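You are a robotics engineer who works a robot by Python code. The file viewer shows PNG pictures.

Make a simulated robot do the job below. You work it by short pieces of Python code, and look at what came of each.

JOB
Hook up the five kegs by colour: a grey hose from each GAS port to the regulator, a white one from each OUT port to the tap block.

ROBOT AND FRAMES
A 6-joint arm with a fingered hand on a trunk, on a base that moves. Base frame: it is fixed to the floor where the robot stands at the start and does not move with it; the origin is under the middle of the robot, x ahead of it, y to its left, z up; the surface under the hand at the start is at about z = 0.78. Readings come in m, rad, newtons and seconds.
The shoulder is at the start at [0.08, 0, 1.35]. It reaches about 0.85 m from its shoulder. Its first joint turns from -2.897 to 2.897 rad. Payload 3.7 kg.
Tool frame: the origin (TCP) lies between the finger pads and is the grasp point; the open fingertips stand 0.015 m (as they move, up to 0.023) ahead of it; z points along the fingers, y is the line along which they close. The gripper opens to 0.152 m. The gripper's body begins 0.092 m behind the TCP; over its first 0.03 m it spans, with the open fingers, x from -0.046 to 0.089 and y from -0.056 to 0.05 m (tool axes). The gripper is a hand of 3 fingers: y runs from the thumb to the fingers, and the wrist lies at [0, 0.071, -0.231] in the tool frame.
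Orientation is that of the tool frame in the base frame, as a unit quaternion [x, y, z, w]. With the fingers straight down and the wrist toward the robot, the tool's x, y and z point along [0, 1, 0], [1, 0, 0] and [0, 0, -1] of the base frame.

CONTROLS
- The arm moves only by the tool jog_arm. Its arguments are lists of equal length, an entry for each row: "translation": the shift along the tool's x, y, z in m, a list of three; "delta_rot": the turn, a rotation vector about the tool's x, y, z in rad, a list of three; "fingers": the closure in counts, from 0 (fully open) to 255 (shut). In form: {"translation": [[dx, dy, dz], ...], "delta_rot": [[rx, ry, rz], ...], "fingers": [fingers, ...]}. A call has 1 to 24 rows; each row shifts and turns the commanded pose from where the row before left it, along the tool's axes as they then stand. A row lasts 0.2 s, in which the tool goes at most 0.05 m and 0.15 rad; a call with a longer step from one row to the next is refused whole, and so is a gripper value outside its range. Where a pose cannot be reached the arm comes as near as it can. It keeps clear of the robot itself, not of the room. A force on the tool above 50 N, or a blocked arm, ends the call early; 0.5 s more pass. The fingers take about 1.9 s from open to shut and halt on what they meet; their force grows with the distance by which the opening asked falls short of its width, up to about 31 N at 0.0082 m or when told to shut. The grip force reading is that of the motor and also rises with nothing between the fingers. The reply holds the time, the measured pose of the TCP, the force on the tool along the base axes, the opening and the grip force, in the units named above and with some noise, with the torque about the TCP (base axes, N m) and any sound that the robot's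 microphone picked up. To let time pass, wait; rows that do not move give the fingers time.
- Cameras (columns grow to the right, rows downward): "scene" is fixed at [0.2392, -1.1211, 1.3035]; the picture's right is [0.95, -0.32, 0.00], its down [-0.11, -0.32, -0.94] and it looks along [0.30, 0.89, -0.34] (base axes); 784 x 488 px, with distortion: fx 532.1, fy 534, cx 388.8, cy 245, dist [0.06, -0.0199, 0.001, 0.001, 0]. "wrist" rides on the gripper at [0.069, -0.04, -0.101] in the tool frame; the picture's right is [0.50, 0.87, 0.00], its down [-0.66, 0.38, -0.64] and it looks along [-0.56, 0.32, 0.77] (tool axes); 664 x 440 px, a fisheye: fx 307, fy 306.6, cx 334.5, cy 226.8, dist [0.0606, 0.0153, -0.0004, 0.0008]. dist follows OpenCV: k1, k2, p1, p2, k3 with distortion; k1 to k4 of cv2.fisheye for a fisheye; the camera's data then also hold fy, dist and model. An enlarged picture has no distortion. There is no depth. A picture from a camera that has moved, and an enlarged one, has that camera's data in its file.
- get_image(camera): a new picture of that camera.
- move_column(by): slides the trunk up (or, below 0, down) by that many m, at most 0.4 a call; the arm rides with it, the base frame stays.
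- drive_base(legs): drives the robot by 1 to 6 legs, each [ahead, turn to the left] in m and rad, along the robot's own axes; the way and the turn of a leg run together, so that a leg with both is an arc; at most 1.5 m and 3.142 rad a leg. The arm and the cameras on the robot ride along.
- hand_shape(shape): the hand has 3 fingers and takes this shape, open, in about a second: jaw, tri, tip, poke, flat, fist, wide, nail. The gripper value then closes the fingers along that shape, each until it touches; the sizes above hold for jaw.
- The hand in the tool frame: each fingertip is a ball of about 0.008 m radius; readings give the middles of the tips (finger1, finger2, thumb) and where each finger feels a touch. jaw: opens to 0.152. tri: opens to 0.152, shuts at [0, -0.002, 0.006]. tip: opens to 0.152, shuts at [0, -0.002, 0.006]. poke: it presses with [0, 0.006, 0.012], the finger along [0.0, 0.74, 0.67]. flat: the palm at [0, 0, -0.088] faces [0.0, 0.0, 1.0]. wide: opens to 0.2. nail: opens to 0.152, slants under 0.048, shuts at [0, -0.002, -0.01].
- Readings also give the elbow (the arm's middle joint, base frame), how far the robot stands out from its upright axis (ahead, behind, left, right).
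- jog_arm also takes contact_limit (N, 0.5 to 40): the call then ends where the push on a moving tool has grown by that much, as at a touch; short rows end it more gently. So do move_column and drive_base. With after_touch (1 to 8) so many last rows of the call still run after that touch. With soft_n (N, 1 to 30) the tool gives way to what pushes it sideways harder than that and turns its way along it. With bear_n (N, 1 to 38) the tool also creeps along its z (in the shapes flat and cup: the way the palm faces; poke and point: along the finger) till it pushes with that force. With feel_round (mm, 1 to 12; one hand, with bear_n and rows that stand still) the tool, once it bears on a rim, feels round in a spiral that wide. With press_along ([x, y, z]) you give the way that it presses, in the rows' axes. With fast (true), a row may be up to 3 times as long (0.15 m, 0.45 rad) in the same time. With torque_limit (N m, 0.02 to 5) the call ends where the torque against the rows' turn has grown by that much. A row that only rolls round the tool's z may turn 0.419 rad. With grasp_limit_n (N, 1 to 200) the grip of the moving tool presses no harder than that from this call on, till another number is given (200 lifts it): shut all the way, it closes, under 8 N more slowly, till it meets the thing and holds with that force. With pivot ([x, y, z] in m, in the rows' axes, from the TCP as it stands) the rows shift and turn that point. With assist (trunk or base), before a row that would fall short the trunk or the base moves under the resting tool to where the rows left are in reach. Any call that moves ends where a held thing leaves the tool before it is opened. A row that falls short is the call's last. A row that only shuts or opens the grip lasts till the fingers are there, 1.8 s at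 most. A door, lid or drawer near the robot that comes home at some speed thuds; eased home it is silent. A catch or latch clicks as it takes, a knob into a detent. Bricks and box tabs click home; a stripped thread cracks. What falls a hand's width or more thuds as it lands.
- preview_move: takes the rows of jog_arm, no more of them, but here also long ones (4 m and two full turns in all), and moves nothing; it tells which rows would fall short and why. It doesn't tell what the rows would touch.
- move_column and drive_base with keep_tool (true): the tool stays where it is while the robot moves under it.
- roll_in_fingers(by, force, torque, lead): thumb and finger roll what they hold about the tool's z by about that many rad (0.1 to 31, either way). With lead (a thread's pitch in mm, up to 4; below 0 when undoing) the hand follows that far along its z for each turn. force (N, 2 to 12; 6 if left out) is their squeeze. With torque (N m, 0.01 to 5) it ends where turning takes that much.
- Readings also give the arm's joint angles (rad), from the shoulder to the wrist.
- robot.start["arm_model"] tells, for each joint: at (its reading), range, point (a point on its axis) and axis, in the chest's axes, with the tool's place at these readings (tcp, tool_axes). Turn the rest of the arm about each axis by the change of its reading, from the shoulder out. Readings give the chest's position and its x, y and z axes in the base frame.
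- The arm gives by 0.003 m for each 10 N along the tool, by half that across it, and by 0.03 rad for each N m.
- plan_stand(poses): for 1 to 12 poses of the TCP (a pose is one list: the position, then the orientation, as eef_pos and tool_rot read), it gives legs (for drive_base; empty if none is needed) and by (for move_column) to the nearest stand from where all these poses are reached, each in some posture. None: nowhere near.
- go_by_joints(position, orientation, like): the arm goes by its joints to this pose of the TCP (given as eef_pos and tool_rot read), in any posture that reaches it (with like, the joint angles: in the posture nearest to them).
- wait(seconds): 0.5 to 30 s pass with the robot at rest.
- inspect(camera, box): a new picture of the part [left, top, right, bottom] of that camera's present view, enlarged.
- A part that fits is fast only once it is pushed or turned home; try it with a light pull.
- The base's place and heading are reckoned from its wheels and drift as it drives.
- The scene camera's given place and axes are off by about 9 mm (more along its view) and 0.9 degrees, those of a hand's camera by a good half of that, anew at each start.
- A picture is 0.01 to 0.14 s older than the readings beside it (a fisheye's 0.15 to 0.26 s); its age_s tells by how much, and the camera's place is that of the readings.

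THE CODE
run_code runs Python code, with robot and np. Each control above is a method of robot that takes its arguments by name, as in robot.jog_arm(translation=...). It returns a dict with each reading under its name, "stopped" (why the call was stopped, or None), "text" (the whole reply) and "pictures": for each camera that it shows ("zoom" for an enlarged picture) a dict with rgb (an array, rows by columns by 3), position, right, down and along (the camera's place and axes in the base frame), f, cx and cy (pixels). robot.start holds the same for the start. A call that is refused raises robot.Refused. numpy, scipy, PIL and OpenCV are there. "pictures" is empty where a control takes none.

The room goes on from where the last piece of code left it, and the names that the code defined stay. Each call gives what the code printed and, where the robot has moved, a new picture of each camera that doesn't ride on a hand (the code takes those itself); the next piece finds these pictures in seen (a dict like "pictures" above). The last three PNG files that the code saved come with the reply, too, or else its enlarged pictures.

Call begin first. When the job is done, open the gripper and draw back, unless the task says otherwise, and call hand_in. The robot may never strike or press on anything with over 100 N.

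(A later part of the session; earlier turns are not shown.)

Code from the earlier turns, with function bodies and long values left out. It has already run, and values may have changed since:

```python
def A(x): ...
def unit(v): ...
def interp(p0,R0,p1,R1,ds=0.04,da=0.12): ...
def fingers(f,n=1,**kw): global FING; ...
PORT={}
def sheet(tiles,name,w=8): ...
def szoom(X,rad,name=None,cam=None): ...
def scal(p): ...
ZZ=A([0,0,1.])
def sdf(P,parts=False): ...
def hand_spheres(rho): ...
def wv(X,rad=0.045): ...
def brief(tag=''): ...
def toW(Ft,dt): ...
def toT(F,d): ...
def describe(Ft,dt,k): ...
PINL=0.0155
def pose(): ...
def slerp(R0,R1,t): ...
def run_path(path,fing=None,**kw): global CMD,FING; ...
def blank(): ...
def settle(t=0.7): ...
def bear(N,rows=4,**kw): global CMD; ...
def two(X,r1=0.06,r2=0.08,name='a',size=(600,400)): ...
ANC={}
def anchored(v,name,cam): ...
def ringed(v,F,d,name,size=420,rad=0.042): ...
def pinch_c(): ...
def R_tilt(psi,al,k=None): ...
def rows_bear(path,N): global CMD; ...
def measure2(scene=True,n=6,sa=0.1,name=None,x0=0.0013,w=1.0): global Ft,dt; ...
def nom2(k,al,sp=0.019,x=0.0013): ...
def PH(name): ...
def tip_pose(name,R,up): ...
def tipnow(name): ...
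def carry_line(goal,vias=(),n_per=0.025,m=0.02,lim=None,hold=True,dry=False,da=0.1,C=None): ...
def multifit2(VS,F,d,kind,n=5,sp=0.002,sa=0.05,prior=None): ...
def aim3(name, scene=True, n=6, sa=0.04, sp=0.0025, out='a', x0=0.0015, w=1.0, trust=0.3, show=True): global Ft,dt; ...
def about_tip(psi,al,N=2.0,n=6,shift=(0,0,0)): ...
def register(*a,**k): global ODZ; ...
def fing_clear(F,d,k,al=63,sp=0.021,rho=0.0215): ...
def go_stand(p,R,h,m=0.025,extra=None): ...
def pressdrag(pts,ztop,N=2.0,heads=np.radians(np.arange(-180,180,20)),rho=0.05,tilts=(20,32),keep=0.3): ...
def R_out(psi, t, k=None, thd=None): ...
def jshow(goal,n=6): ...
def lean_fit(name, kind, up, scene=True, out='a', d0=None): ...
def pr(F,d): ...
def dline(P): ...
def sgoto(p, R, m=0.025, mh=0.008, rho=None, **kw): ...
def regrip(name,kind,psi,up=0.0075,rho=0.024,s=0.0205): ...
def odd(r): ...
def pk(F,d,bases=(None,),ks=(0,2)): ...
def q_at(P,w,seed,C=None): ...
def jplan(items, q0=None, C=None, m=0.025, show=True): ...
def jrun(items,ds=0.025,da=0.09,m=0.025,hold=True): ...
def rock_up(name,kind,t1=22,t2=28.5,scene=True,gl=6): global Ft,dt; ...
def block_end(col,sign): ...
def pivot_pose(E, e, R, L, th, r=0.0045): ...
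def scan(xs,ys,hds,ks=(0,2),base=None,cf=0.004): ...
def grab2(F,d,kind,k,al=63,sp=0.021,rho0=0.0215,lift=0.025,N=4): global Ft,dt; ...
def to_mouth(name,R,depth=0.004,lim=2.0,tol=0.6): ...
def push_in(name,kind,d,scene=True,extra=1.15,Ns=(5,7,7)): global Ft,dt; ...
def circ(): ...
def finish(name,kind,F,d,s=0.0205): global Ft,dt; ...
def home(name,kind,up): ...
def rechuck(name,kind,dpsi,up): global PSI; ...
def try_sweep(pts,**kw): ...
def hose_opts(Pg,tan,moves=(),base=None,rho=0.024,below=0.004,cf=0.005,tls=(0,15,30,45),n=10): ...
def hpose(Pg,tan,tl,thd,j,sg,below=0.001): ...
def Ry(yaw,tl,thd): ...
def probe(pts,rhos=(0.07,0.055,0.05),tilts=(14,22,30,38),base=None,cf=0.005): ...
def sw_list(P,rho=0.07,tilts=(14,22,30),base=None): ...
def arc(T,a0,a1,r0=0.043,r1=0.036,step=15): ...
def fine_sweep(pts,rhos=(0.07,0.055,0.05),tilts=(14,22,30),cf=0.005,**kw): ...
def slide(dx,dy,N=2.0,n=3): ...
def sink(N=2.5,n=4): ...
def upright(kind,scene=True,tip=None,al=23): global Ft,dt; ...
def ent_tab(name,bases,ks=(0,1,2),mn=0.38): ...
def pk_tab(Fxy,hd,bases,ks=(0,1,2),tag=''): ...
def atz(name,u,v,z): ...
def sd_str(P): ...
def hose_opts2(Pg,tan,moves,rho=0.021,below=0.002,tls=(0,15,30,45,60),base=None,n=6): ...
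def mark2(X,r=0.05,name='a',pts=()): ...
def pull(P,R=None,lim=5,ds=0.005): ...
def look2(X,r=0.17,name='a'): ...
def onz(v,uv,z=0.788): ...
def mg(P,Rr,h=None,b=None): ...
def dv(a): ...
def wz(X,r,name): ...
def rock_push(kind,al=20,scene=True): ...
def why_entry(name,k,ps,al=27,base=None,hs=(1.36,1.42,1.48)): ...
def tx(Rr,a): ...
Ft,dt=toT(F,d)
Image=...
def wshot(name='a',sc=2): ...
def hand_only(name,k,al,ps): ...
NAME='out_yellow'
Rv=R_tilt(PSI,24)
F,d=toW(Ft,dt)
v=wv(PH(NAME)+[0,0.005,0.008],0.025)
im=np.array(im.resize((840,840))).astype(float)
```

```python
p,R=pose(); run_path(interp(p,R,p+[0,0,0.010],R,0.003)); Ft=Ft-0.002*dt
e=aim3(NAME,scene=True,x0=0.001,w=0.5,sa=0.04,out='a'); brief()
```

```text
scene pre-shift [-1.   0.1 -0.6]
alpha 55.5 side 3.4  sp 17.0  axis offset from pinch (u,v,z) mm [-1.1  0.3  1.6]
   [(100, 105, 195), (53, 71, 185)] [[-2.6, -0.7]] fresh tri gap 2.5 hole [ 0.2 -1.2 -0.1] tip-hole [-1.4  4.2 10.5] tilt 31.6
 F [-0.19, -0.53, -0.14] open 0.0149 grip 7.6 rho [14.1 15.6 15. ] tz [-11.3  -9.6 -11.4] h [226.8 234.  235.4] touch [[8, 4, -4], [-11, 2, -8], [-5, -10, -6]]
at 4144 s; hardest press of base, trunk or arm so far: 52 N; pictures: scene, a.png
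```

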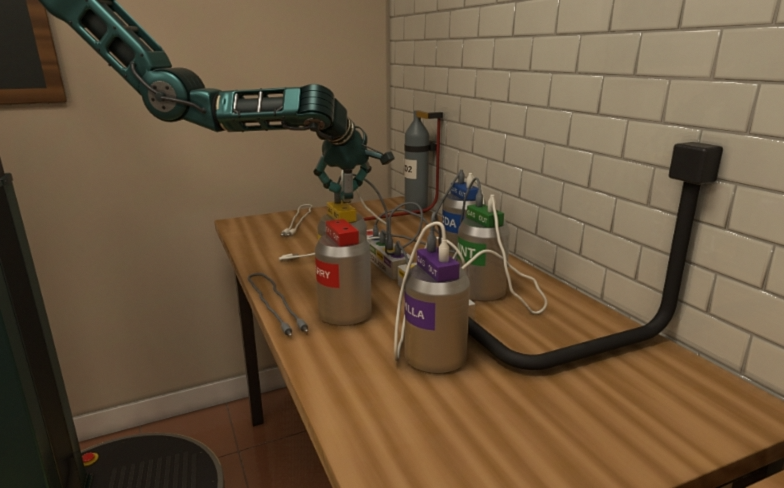

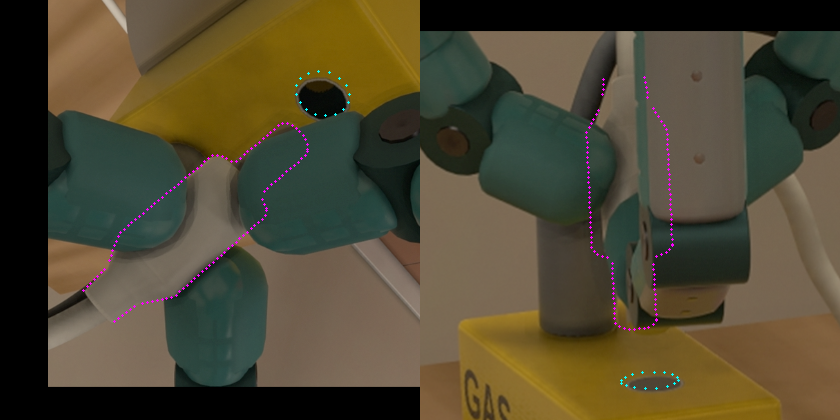

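```python
ANC[NAME,'w'][2]=-0.0003
e=aim3(NAME,scene=False,x0=0.001,w=1.0,sa=0.04,out='a')
im=Image.open('a.png'); im=np.array(im.resize((840,840))).astype(float); Image.fromarray(np.clip(255*(im/255)**0.7,0,255).astype(np.uint8)).save('a.png')
F,d=toW(Ft,dt); s=scal(szoom(PH(NAME)+[0,0,0.025],0.045)); s=anchored(s,NAME,'s'); sheet([ringed(s,F,d,NAME)],'b.png',1)
```

```text
alpha 59.1 side 1.3  sp 16.6  axis offset from pinch (u,v,z) mm [-0.7  0.   1.2]
   [(98, 105, 194)] [] fresh  hole [-1.3 -0.2 -0.3] tip-hole [ 1.4  0.9 12.3] tilt 35.1
at 4145 s; hardest press of base, trunk or arm so far: 52 N; pictures: scene, a.png, b.png
```

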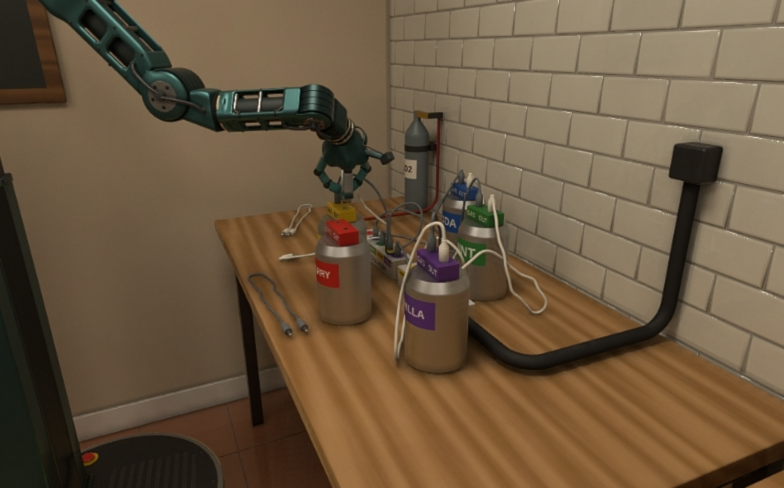

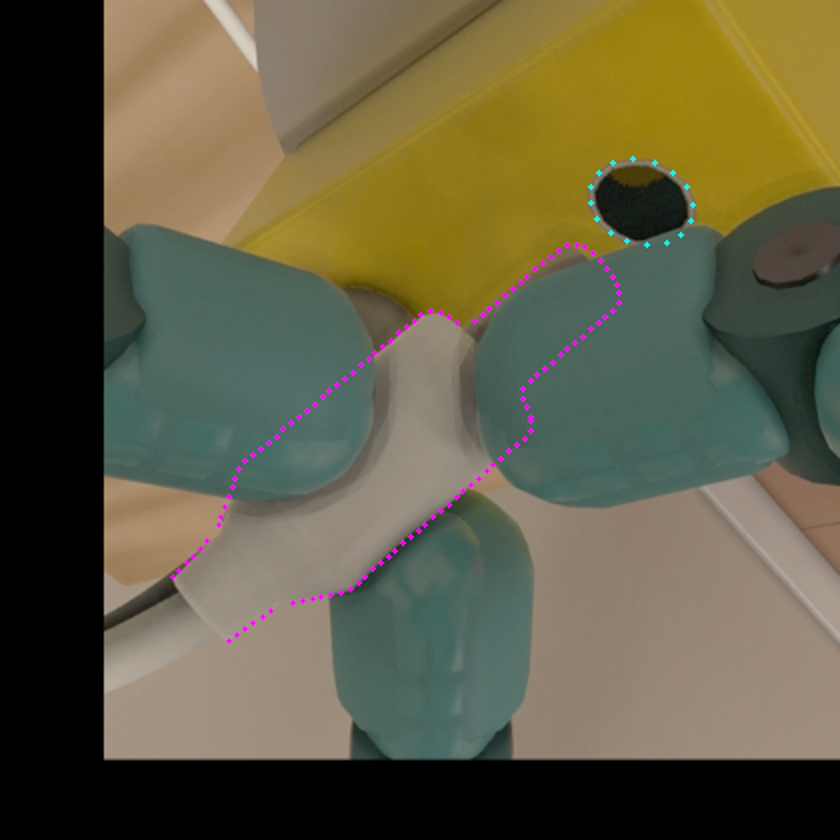

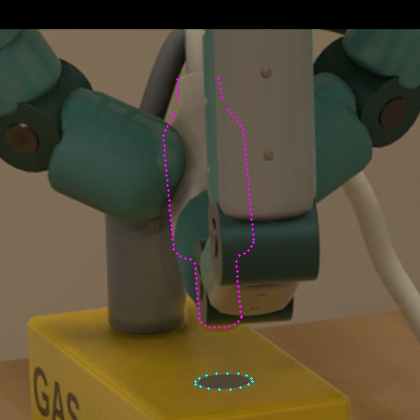

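```python
def big(name='a',g=0.7,sz=840):
    im=Image.open(name+'.png'); s=sz/im.size[1]; im=np.array(im.resize((int(im.size[0]*s),sz))).astype(float); Image.fromarray(np.clip(255*(im/255)**g,0,255).astype(np.uint8)).save(name+'.png')
g=tip_pose(NAME,Rv,0.004); run_path(interp(*pose(),g[0]+[0,-0.001,0],g[1],0.002),contact_limit=2); brief()
e=aim3(NAME,scene=False,x0=0.001,w=1.0,sa=0.06,out='a'); big('a')
```

```text
F [0.1, -0.6, 1.0] open 0.0153 grip 7.8 rho [14.1 15.6 15. ] tz [-11.3  -9.6 -11.4] h [219.6 226.9 228.2] touch [[9, 4, -4], [-11, 2, -8], [-5, -10, -7]]
alpha 58.9 side 0.8  sp 15.6  axis offset from pinch (u,v,z) mm [-1.2 -0.6  1.9]
   [(88, 104, 194)] [] old  hole [-1.3 -0.2 -0.3] tip-hole [ 0.8 -1.3  5. ] tilt 34.7
at 4147 s; hardest press of base, trunk or arm so far: 52 N; pictures: scene, a.png
```

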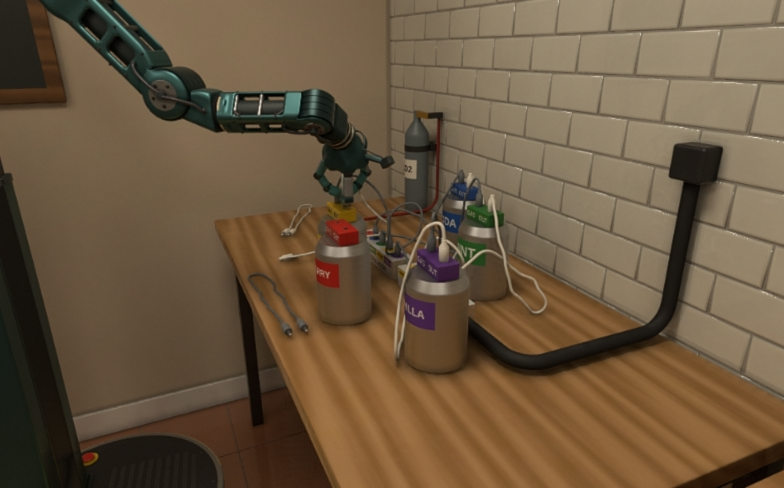

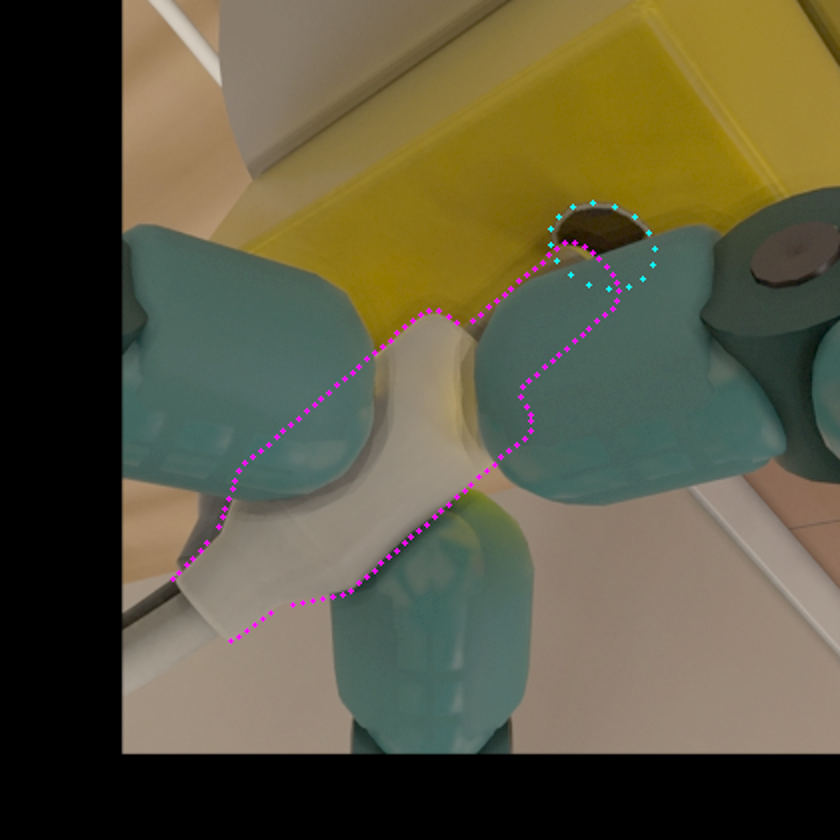

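```python
e=sink(); brief()
F,d=toW(Ft,dt); v=wv(PH(NAME)+[0,0.005,0.008],0.04); sheet([ringed(v,F,d,NAME)],'b.png',1); big('b')
two(PORT[NAME]+[0,0,0.004],0.03,0.022); big('a',0.6,400)
```

```text
sink [1.5 1.5 3.9] [-0.02, -0.51, 0.73]
sink [1.5 1.3 3.7] [0.14, 0.15, 1.74]
 F [0.14, 0.15, 1.74] open 0.0155 grip 9.3 rho [14.1 15.6 15. ] tz [-11.3  -9.6 -11.4] h [217.9 225.2 226.5] touch [[9, 4, -3], [-11, 2, -8], [-5, -10, -6]]
at 4150 s; hardest press of base, trunk or arm so far: 52 N; pictures: scene, b.png, a.png
```

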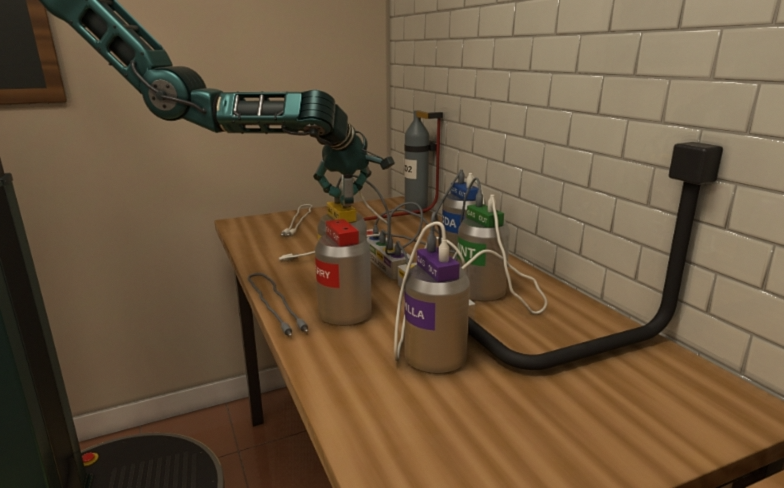

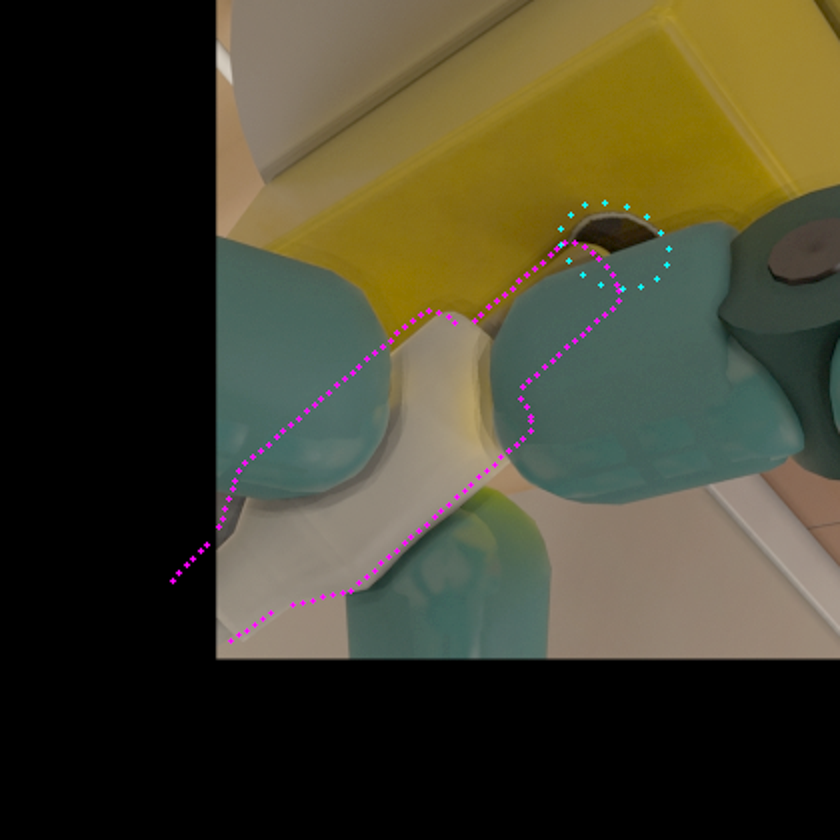

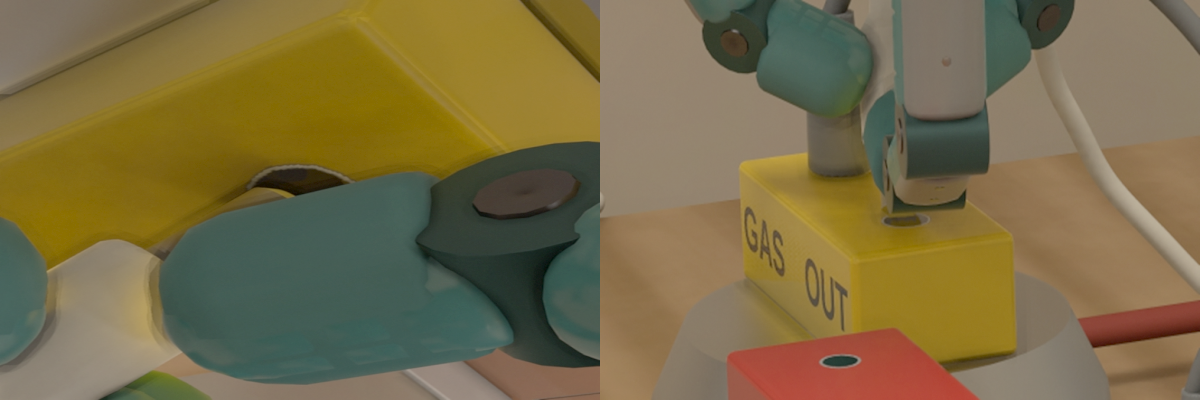

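```python
slide(-0.5,-2.0); brief()
e=tipnow(NAME)
if e[2]>1.0: slide(-0.3,-1.5); brief()
two(PORT[NAME]+[0,0,0.004],0.03,0.022); big('a',0.6,400)
```

```text
slid [ 1.3 -1.2  2. ] [0.05, -0.55, 1.46]
 F [0.05, -0.55, 1.46] open 0.0152 grip 7.9 rho [14.1 15.6 15. ] tz [-11.3  -9.6 -11.4] h [216.2 223.5 224.8] touch [[9, 4, -4], [-12, 2, -8], [-5, -12, -6]]
slid [ 0.2 -3.2  1.3] [0.68, 0.07, 2.07]
 F [0.68, 0.07, 2.07] open 0.0153 grip 11.1 rho [14.1 15.6 15. ] tz [-11.3  -9.6 -11.4] h [215.5 222.8 224.1] touch [[8, 4, -4], [-11, 1, -7], [-6, -10, -6]]
at 4155 s; hardest press of base, trunk or arm so far: 52 N; pictures: scene, a.png
```

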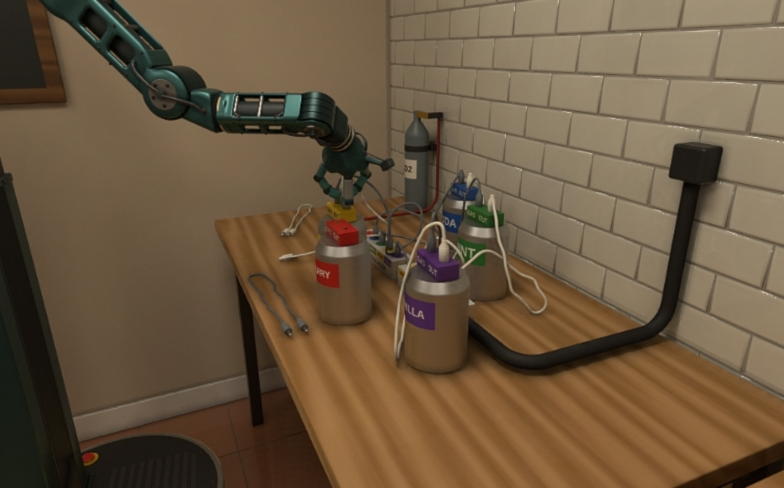

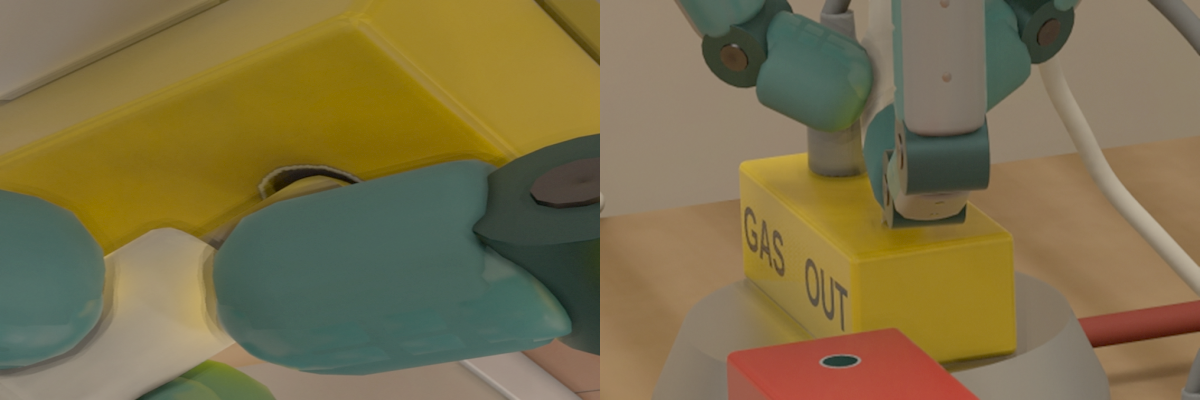

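```python
F,d=toW(Ft,dt); Tip=F+PINL*d; print(Tip-PH(NAME))
ANC[NAME,'w'][:2]+=(Tip-PH(NAME))[:2]*0.5
F,d=upright('w',tip=Tip+[0,0.0005,-0.001],al=21,scene=False); big('a',0.7,600)
two(PORT[NAME]+[0,0,0.015],0.04,0.04,name='b'); big('b',0.6,400)
```

```text
[ 0.0002 -0.0032  0.0013]
end q [ 0.47  0.63  0.98  0.88 -1.28  2.25] 0.6
None {}
rocked F [-0.2, 0.4, 0.5] open 0.015 grip 3.9 rho [13.7 15.6 15.4] tz [-12.3  -9.6  -9.9] h [219.4 224.4 224.6] touch [None, [-12, 1, -8], [-5, -11, -8]]
lean fit: face [-0.4  0.5 13.4] d [ 0.044 -0.015 -0.999] tilt 2.7 depth 2.1 [(40, 54, 175)]
alpha 21.3 side -2.8  sp 15.7  axis offset from pinch (u,v,z) mm [-1.1  1.6  0.5]
at 4159 s; hardest press of base, trunk or arm so far: 52 N; pictures: scene, a.png, b.png
```

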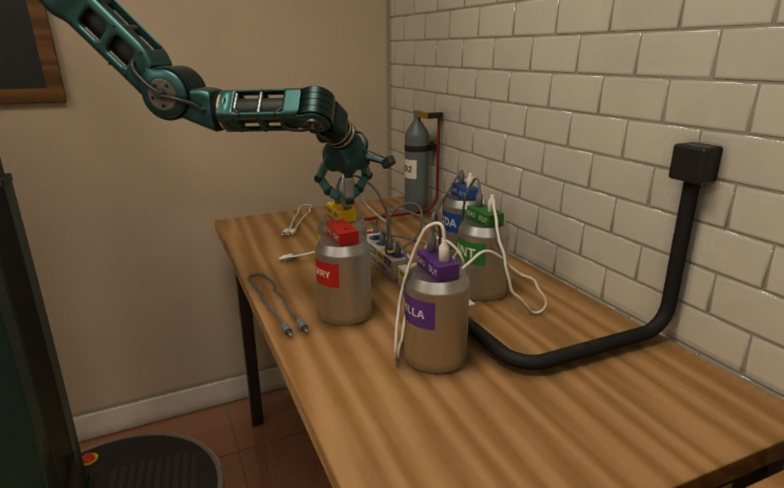

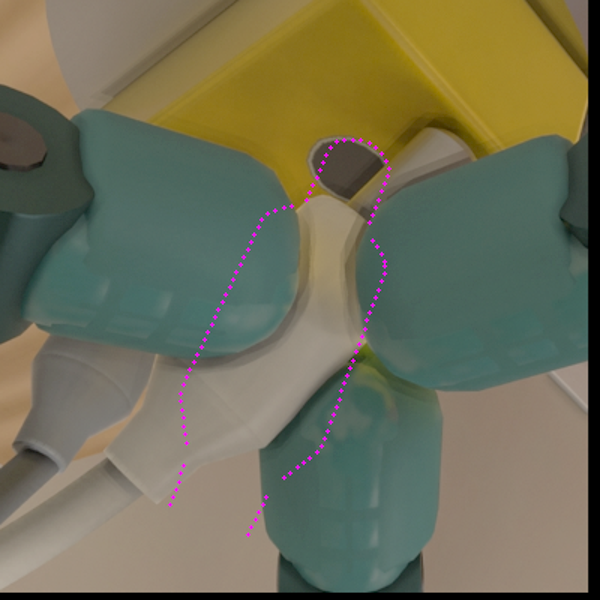

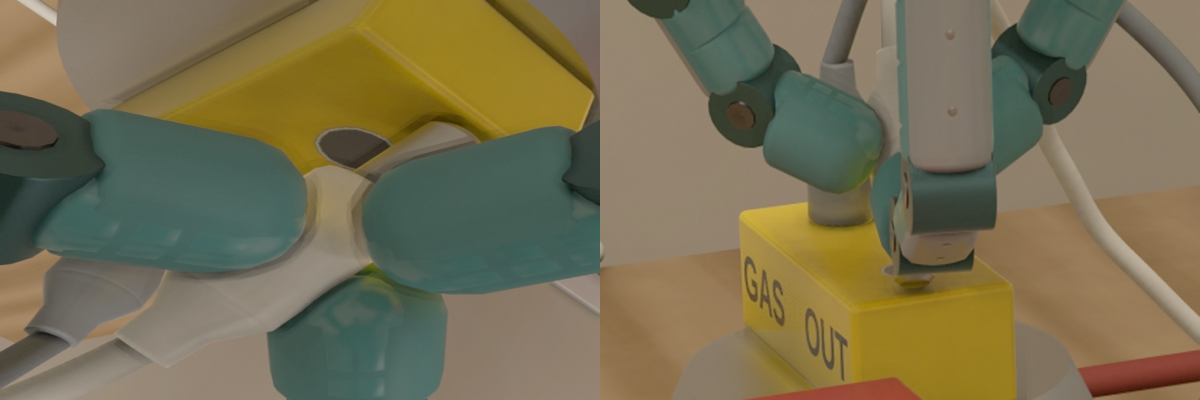

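```python
fingers(255,2,grasp_limit_n=11); p,R=pose(); run_path(interp(p,R,p+[0,0.004,0.012],R,0.003)); fingers(255,2,grasp_limit_n=11); settle(0.5); brief()
Ft,dt=nom2(0,52); Ft=Ft-0.004*dt
VS=measure2(scene=False,sa=0.15,name='a',x0=0.001,w=1.0); big('a',0.7,600)
```

```text
F [0.02, -0.33, -0.5] open 0.0119 grip 7.6 rho [ 9.7 14.9 15.4] tz [-14.3 -10.5  -9.9] h [234.1 236.7 236. ] touch [[3, 2, -6], [-11, 2, -5], [-5, -11, -3]]
  fit 93 tip [16.3  6.8  8.3] [0.7488 0.4267 0.5072] [(93, 101, 191)] []
  fit 93 tip [16.3  6.8  8.3] [0.7486 0.4265 0.5077] [(93, 101, 193)] []
alpha 59.5 side -0.3  sp 15.5  axis offset from pinch (u,v,z) mm [-1.6 -1.8  2.8]
at 4164 s; hardest press of base, trunk or arm so far: 52 N; pictures: scene, a.png
```

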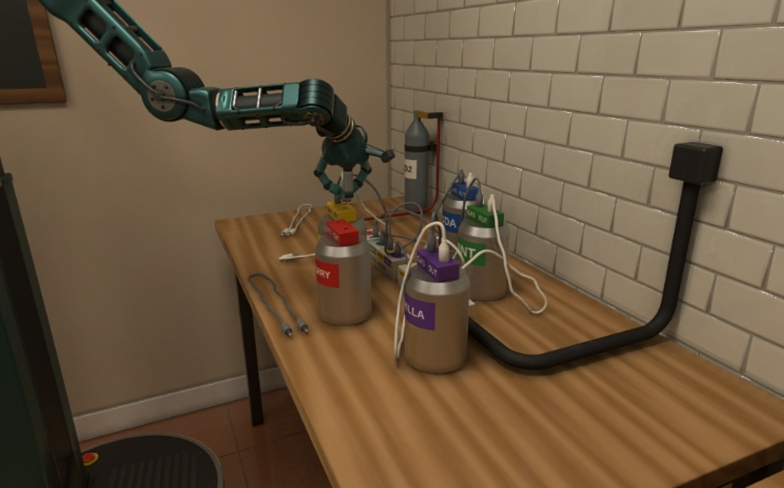

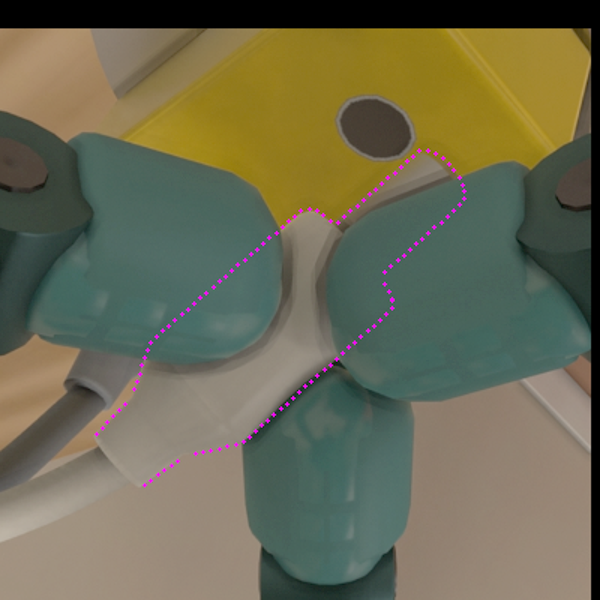

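```python
H=hand_spheres(0.0155); H[0:7]=hand_spheres(0.010)[0:7]
for ps in (-96,-103):
  for al in (24,28,32,36):
    R_=R_tilt(np.radians(ps),al); s=[]
    for up in (0.0,-0.003):
        g=tip_pose(NAME,R_,up); D=sdf(g[0]+H[:,:3]@R_.T,True)-H[:,3:4]
        for sl in (slice(0,7),slice(7,21),slice(21,None)):
            Dd=D[sl]; i,j=np.unravel_index(Dd.argmin(),Dd.shape); s.append('%d,%d:%.1f'%(i+sl.start,j,Dd.min()*1000))
    print(ps,al,s,mg(*g))
print(H[:7].round(4)); blank()
```

```text
-96 24 ['2,8:7.4', '8,41:15.3', '23,43:53.6', '2,8:4.6', '8,41:15.3', '23,43:52.3'] (0.56, 2.2)
-96 28 ['2,8:6.2', '8,41:17.3', '23,43:60.4', '2,8:3.4', '7,8:16.7', '23,43:59.2'] (0.47, 2.2)
-96 32 ['2,8:5.0', '8,41:19.4', '23,43:67.1', '2,8:2.4', '7,8:17.6', '21,5:65.7'] (0.36, 2.1)
-96 36 ['2,8:3.9', '7,8:21.4', '21,5:63.3', '2,8:1.4', '7,8:18.4', '21,5:60.3'] (0.19, 2.0)
-103 24 ['2,8:7.2', '8,41:11.7', '23,43:56.3', '2,8:4.3', '8,41:11.7', '22,41:54.9'] (0.58, 2.4)
-103 28 ['2,8:5.9', '8,41:13.8', '22,41:62.1', '2,8:3.0', '8,41:13.8', '22,41:60.3'] (0.62, 2.3)
-103 32 ['2,8:4.6', '8,41:16.0', '22,41:67.3', '2,8:1.9', '8,41:16.0', '21,5:65.3'] (0.54, 2.3)
-103 36 ['2,8:3.4', '8,41:18.3', '21,5:63.0', '2,8:0.8', '8,41:18.3', '21,5:60.0'] (0.44, 2.2)
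[[ 0.0087  0.005  -0.01    0.008 ]
 [ 0.0178  0.0103 -0.0132  0.009 ]
 [ 0.0269  0.0155 -0.0164  0.01  ]
 [ 0.0368  0.0212 -0.0303  0.011 ]
 [ 0.0467  0.027  -0.0442  0.013 ]
 [ 0.0424  0.0245 -0.0608  0.013 ]
 [ 0.0381  0.022  -0.0774  0.013 ]]
at 4164 s; hardest press of base, trunk or arm so far: 52 N; pictures: a.png
```

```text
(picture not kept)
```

```python
PSI=np.radians(-100); Rv=R_tilt(PSI,32)
g=tip_pose(NAME,Rv,0.012); p,R=pose(); r=run_path(interp(p,R,g[0],g[1],0.002),contact_limit=3); brief()
e=aim3(NAME,scene=False,x0=0.001,w=0.7,sa=0.04,out='a'); big('a',0.7,700)
F,d=toW(Ft,dt); s=scal(szoom(PH(NAME)+[0,0,0.025],0.045)); s=anchored(s,NAME,'s'); sheet([ringed(s,F,d,NAME)],'b.png',1)
```

```text
F [-0.2, -0.3, -0.2] open 0.0124 grip 7.8 rho [11.5 14.9 15.4] tz [-13.  -10.5  -9.9] h [229.6 237.6 237. ] touch [[4, 4, -5], [-10, 2, -4], [-4, -10, -3]]
alpha 61.1 side 0.6  sp 15.0  axis offset from pinch (u,v,z) mm [-1.4 -0.8  2.6]
   [(97, 99, 194)] [] fresh  hole [-1.3 -0.3 -0.3] tip-hole [-1.8 -3.3 13.8] tilt 29.4
at 4166 s; hardest press of base, trunk or arm so far: 52 N; pictures: scene, a.png, b.png
```

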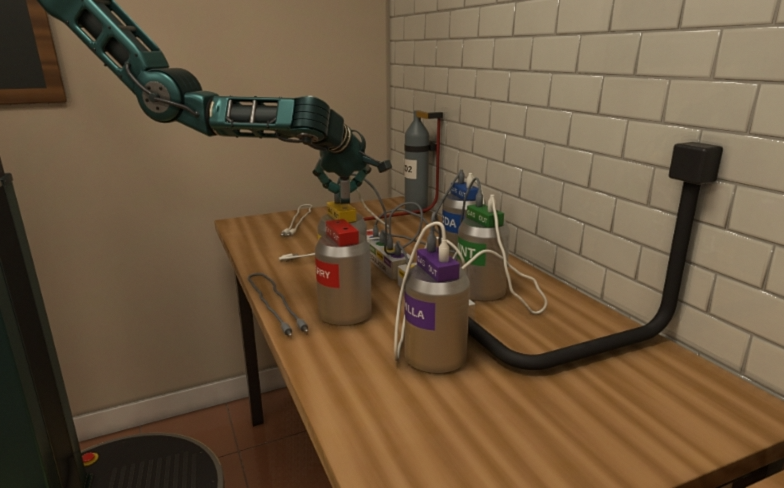

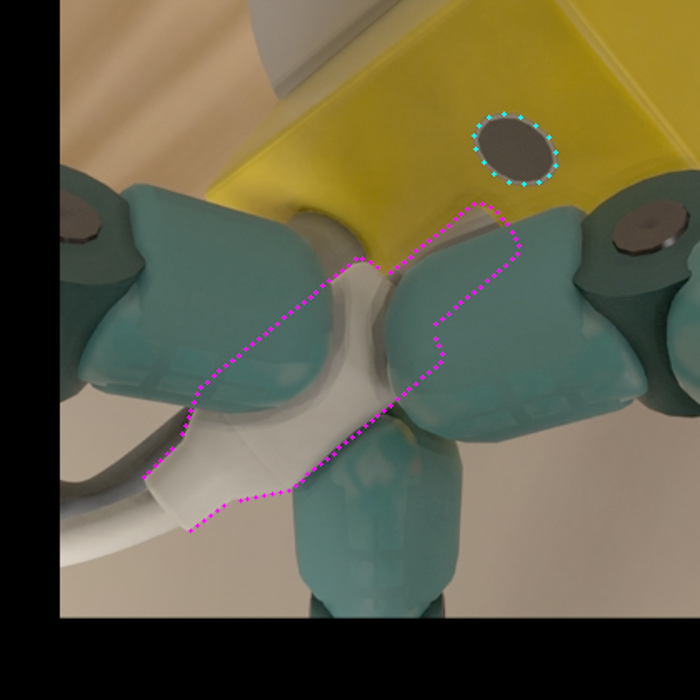

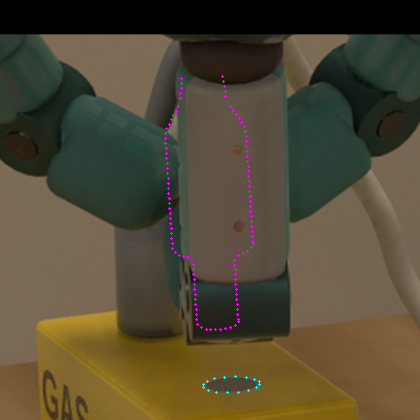

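```python
ANC[NAME,'w'][:2]+=[0.0004,-0.0012]
to_mouth(NAME,Rv); e=sink(); brief()
two(PORT[NAME]+[0,0,0.004],0.03,0.022); big('a',0.6,400)
```

```text
above [ 0.1 -0.4  2.9] 0
STOP: stopped in row 6: the force on the tool changed by as much as was asked; the commanded pos
mouth [-1.   0.4  1.2]
 F [0.49, -0.72, 0.54] open 0.0119 grip 8.4 rho [10.2 14.9 15.4] tz [-13.  -10.5  -9.9] h [217.7 224.9 224.4] touch [[3, 2, -6], [-10, 2, -5], [-4, -10, -4]]
sink [-1.1 -0.4 -1.3] [0.71, -0.23, 1.61]
sink [-0.7 -0.8 -1.8] [0.87, -0.86, 1.39]
sink [-1.  -0.7 -1.8] [0.95, -0.9, 2.21]
 F [0.95, -0.9, 2.21] open 0.0122 grip 10.8 rho [ 9.2 14.9 15.4] tz [-14.  -10.5  -9.9] h [216.1 221.9 221.4] touch [[3, 1, -8], [-12, 1, -4], [-3, -11, -4]]
at 4174 s; hardest press of base, trunk or arm so far: 52 N; pictures: scene, a.png
```

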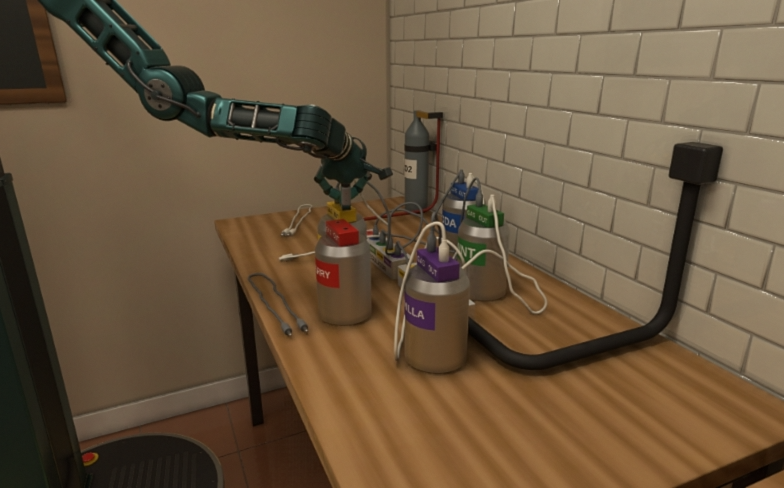

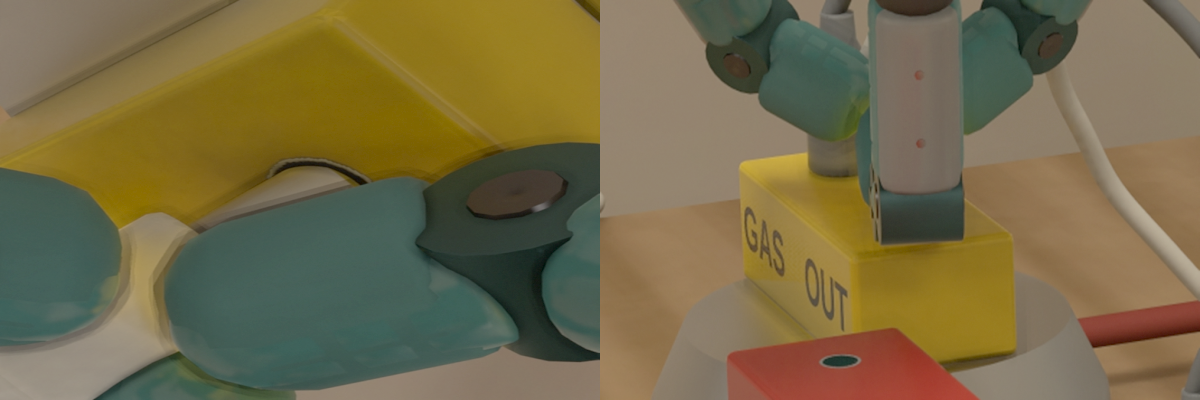

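```python
slide(0.7,-0.9,N=2.5); bear(3,4); print(tipnow(NAME)); brief()
two(PORT[NAME]+[0,0,0.004],0.03,0.022); big('a',0.6,400)
```

```text
slid [-0.1 -0.6 -3.3] [-0.54, -1.31, 1.77]
[ 0.1535 -2.1901 -2.8561]
 F [0.04, -1.33, 2.49] open 0.0121 grip 11.4 rho [ 9.3 14.9 15.4] tz [-13.1 -10.   -9.9] h [214.2 220.2 220.3] touch [[3, 2, -8], [-10, 2, -4], [-5, -10, -4]]
at 4178 s; hardest press of base, trunk or arm so far: 52 N; pictures: scene, a.png
```

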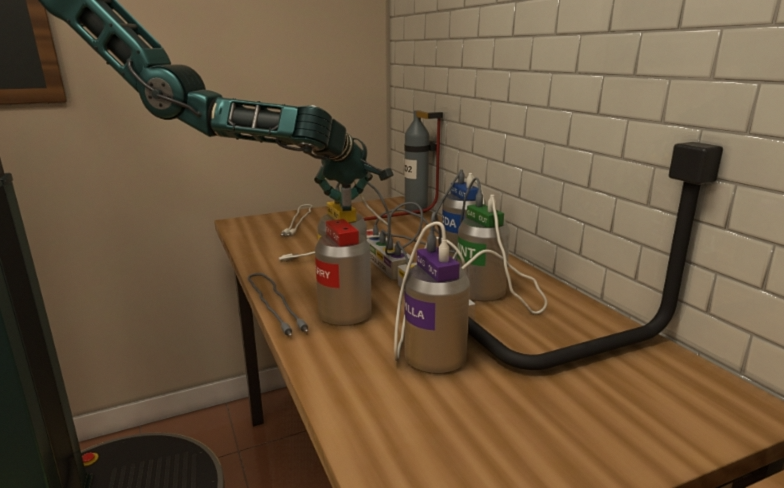

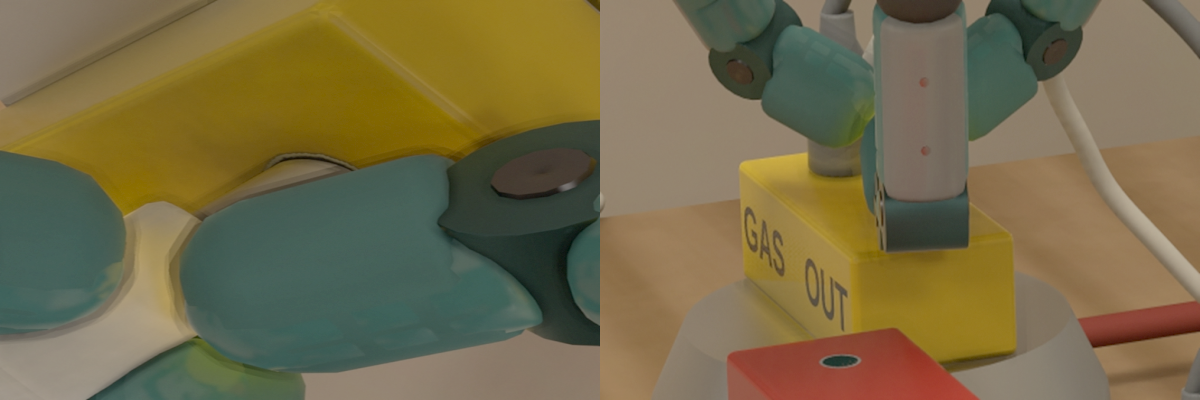

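```python
def rock_part(Tip,psi,al_hand,tilt,N=3.0,n=8):
    Ct,s=pinch_c(); L=s+PINL; p,R=pose(); d0=unit(Tip-(p+R@Ct)); d1=unit(-ZZ+np.tan(np.radians(tilt))*A([np.cos(psi),np.sin(psi),0])); R1=R_tilt(psi,al_hand); path=[]; z0=(p+R@Ct)[2]-(Tip-L*d0)[2]
    for t in np.linspace(0,1,n+1)[1:]:
        d=unit((1-t)*d0+t*d1); Rt=slerp(R,R1,t); path.append((Tip-L*d+z0*ZZ-Rt@Ct,Rt))
    r=rows_bear(path,N); print(r['stopped'],odd(r)); d_=path[-1][1].T@d1; return Ct+s*d_,d_
fingers(255,1,grasp_limit_n=8); F,d=toW(Ft,dt); Tip=F+PINL*d; Tip[:2]=(Tip[:2]+PH(NAME)[:2])/2
Ft,dt=rock_part(Tip,PSI,32,18); bear(3,4); brief(); print(tipnow(NAME))
F,d=lean_fit(NAME,'w',0.012,scene=False,d0=toW(Ft,dt)[1]); big('a',0.7,600); two(PORT[NAME]+[0,0,0.004],0.03,0.022,name='b'); big('b',0.6,400)
```

```text
None {}
 F [0.28, 2.32, 2.0] open 0.0134 grip 8.3 rho [ 9.9 16.4 14.6] tz [-11.7 -10.3  -9.9] h [210.5 218.9 218.2] touch [[5, 1, -5], [-12, 2, -5], [-4, -10, -5]]
[-0.9897  1.1665 -7.3513]
lean fit: face [ 1.   5.6 11.8] d [-0.053 -0.362 -0.93 ] tilt 21.5 depth 2.8 [(103, 117, 197)]
at 4182 s; hardest press of base, trunk or arm so far: 52 N; pictures: scene, a.png, b.png
```

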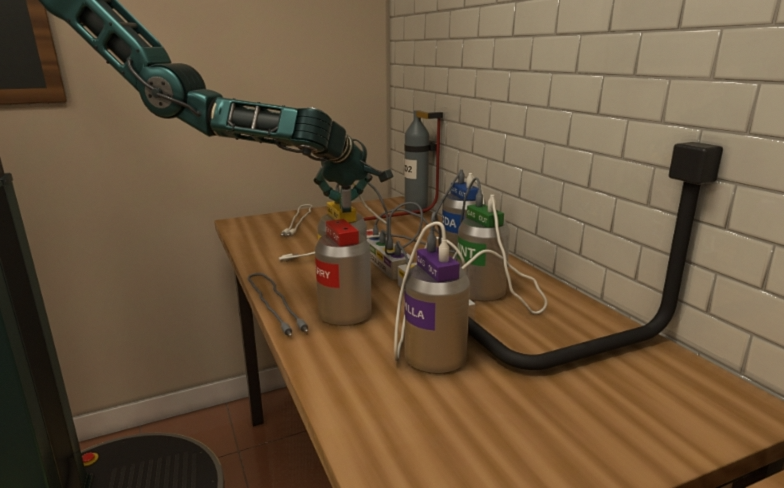

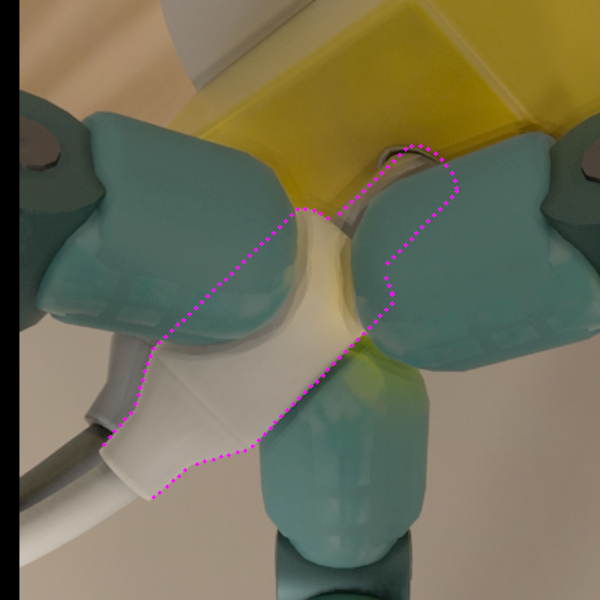

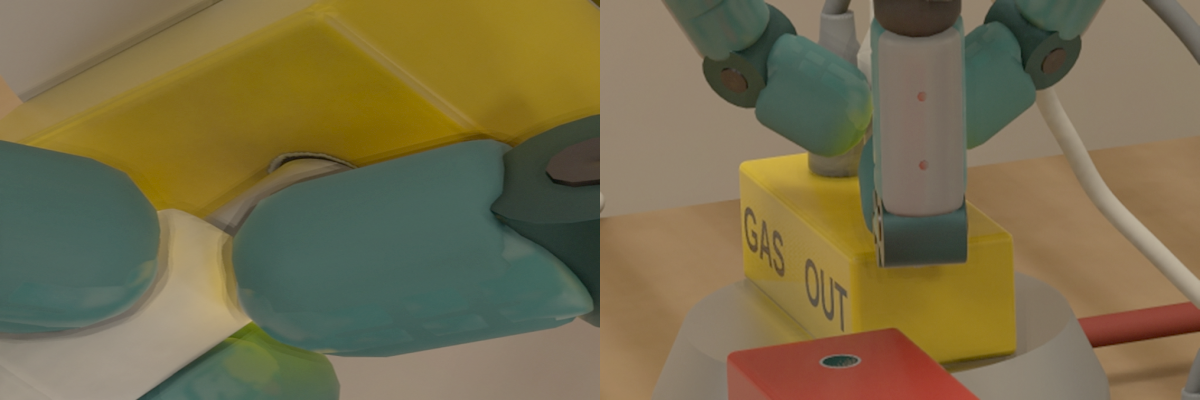

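```python
Ft,dt=toT(F,d); describe(Ft,dt,0)
F,d=upright('w',tip=F+PINL*d,al=24,scene=False); big('a',0.7,600); two(PORT[NAME]+[0,0,0.004],0.03,0.022,name='b'); big('b',0.6,400)
```

```text
alpha 53.7 side -0.4  sp 11.5  axis offset from pinch (u,v,z) mm [-1.2 -3.1  1.5]
end q [ 0.48  0.6   0.97  0.92 -1.23  2.27] 0.59
None {}
rocked F [1.1, 2.0, 3.7] open 0.0131 grip 8.2 rho [ 7.5 14.7 14.6] tz [-14.3 -11.2  -9.9] h [217.1 220.4 218.9] touch [None, [-12, 1, -6], [-4, -11, -6]]
lean fit: face [-0.   1.  12.7] d [-0.061 -0.103 -0.993] tilt 6.9 depth 2.7 [(96, 114, 183)]
alpha 30.4 side 1.9  sp 11.1  axis offset from pinch (u,v,z) mm [-3.9 -0.6  2.3]
at 4187 s; hardest press of base, trunk or arm so far: 52 N; pictures: scene, a.png, b.png
```

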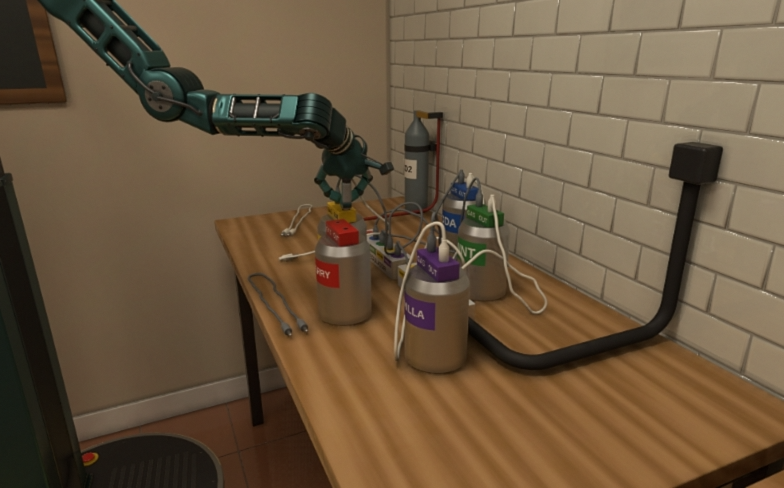

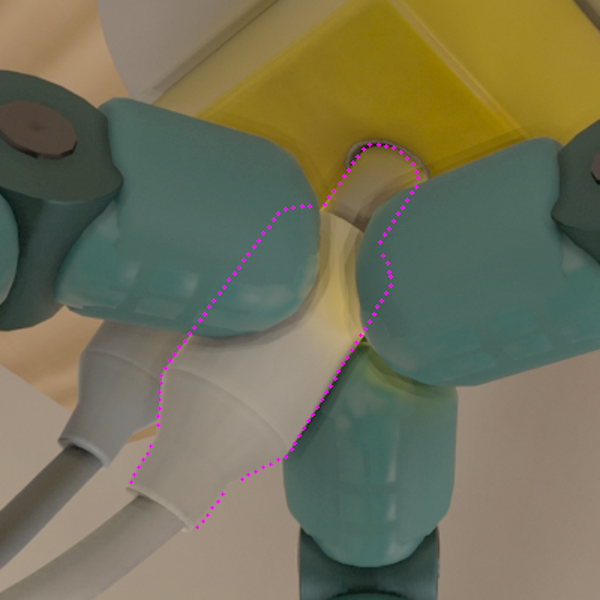

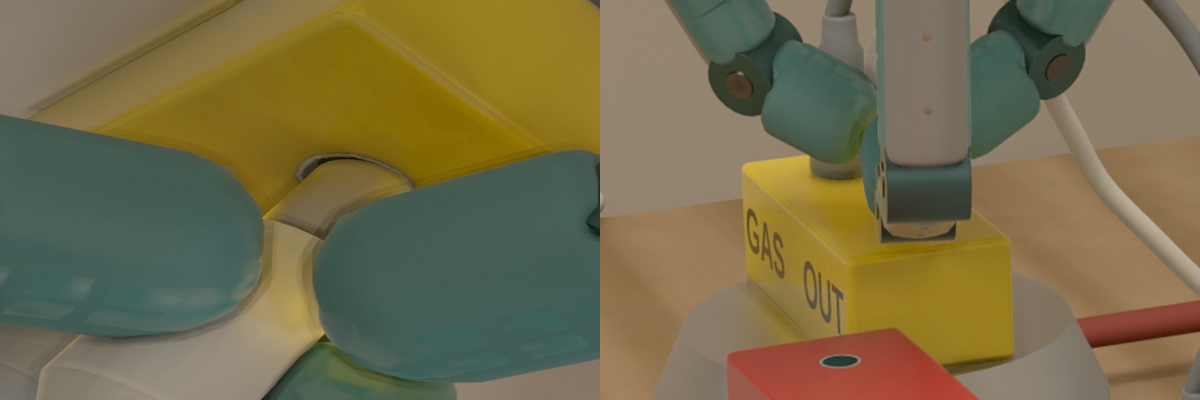

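```python
F,d=push_in(NAME,'w',d,scene=False,extra=0.9,Ns=(5,6)); big('a',0.7,600); two(PORT[NAME]+[0,0,0.01],0.03,0.03,name='b'); big('b',0.6,400)
```

```text
turned [-1.2  0.8 -3.4]
 F [0.44, 2.16, 2.12] open 0.0107 grip 12.8 rho [ 3.7 13.7 14.6] tz [-15.4 -10.5  -9.9] h [217.4 218.1 218.4] touch [None, [-11, 2, -6], [-4, -11, -6]]
5 [-1.4  1.7 -5.6] [0.62, 2.11, 3.23]
6 [-0.4  0.4 -8.2] [0.57, 2.33, 3.3]
 F [0.57, 2.33, 3.3] open 0.0107 grip 12.3 rho [ 3.7 14.1 14.6] tz [-15.4 -10.3  -9.9] h [212.6 213.2 213.6] touch [None, [-12, 1, -6], [-5, -10, -6]]
lean fit: face [-0.4 -0.2  6.8] d [ 0.     0.005 -1.   ] tilt 0.3 depth 8.7 [(76, 88, 182)]
alpha 29.5 side 1.7  sp 11.2  axis offset from pinch (u,v,z) mm [-3.  -0.4  1.7]
at 4193 s; hardest press of base, trunk or arm so far: 52 N; pictures: scene, a.png, b.png
```

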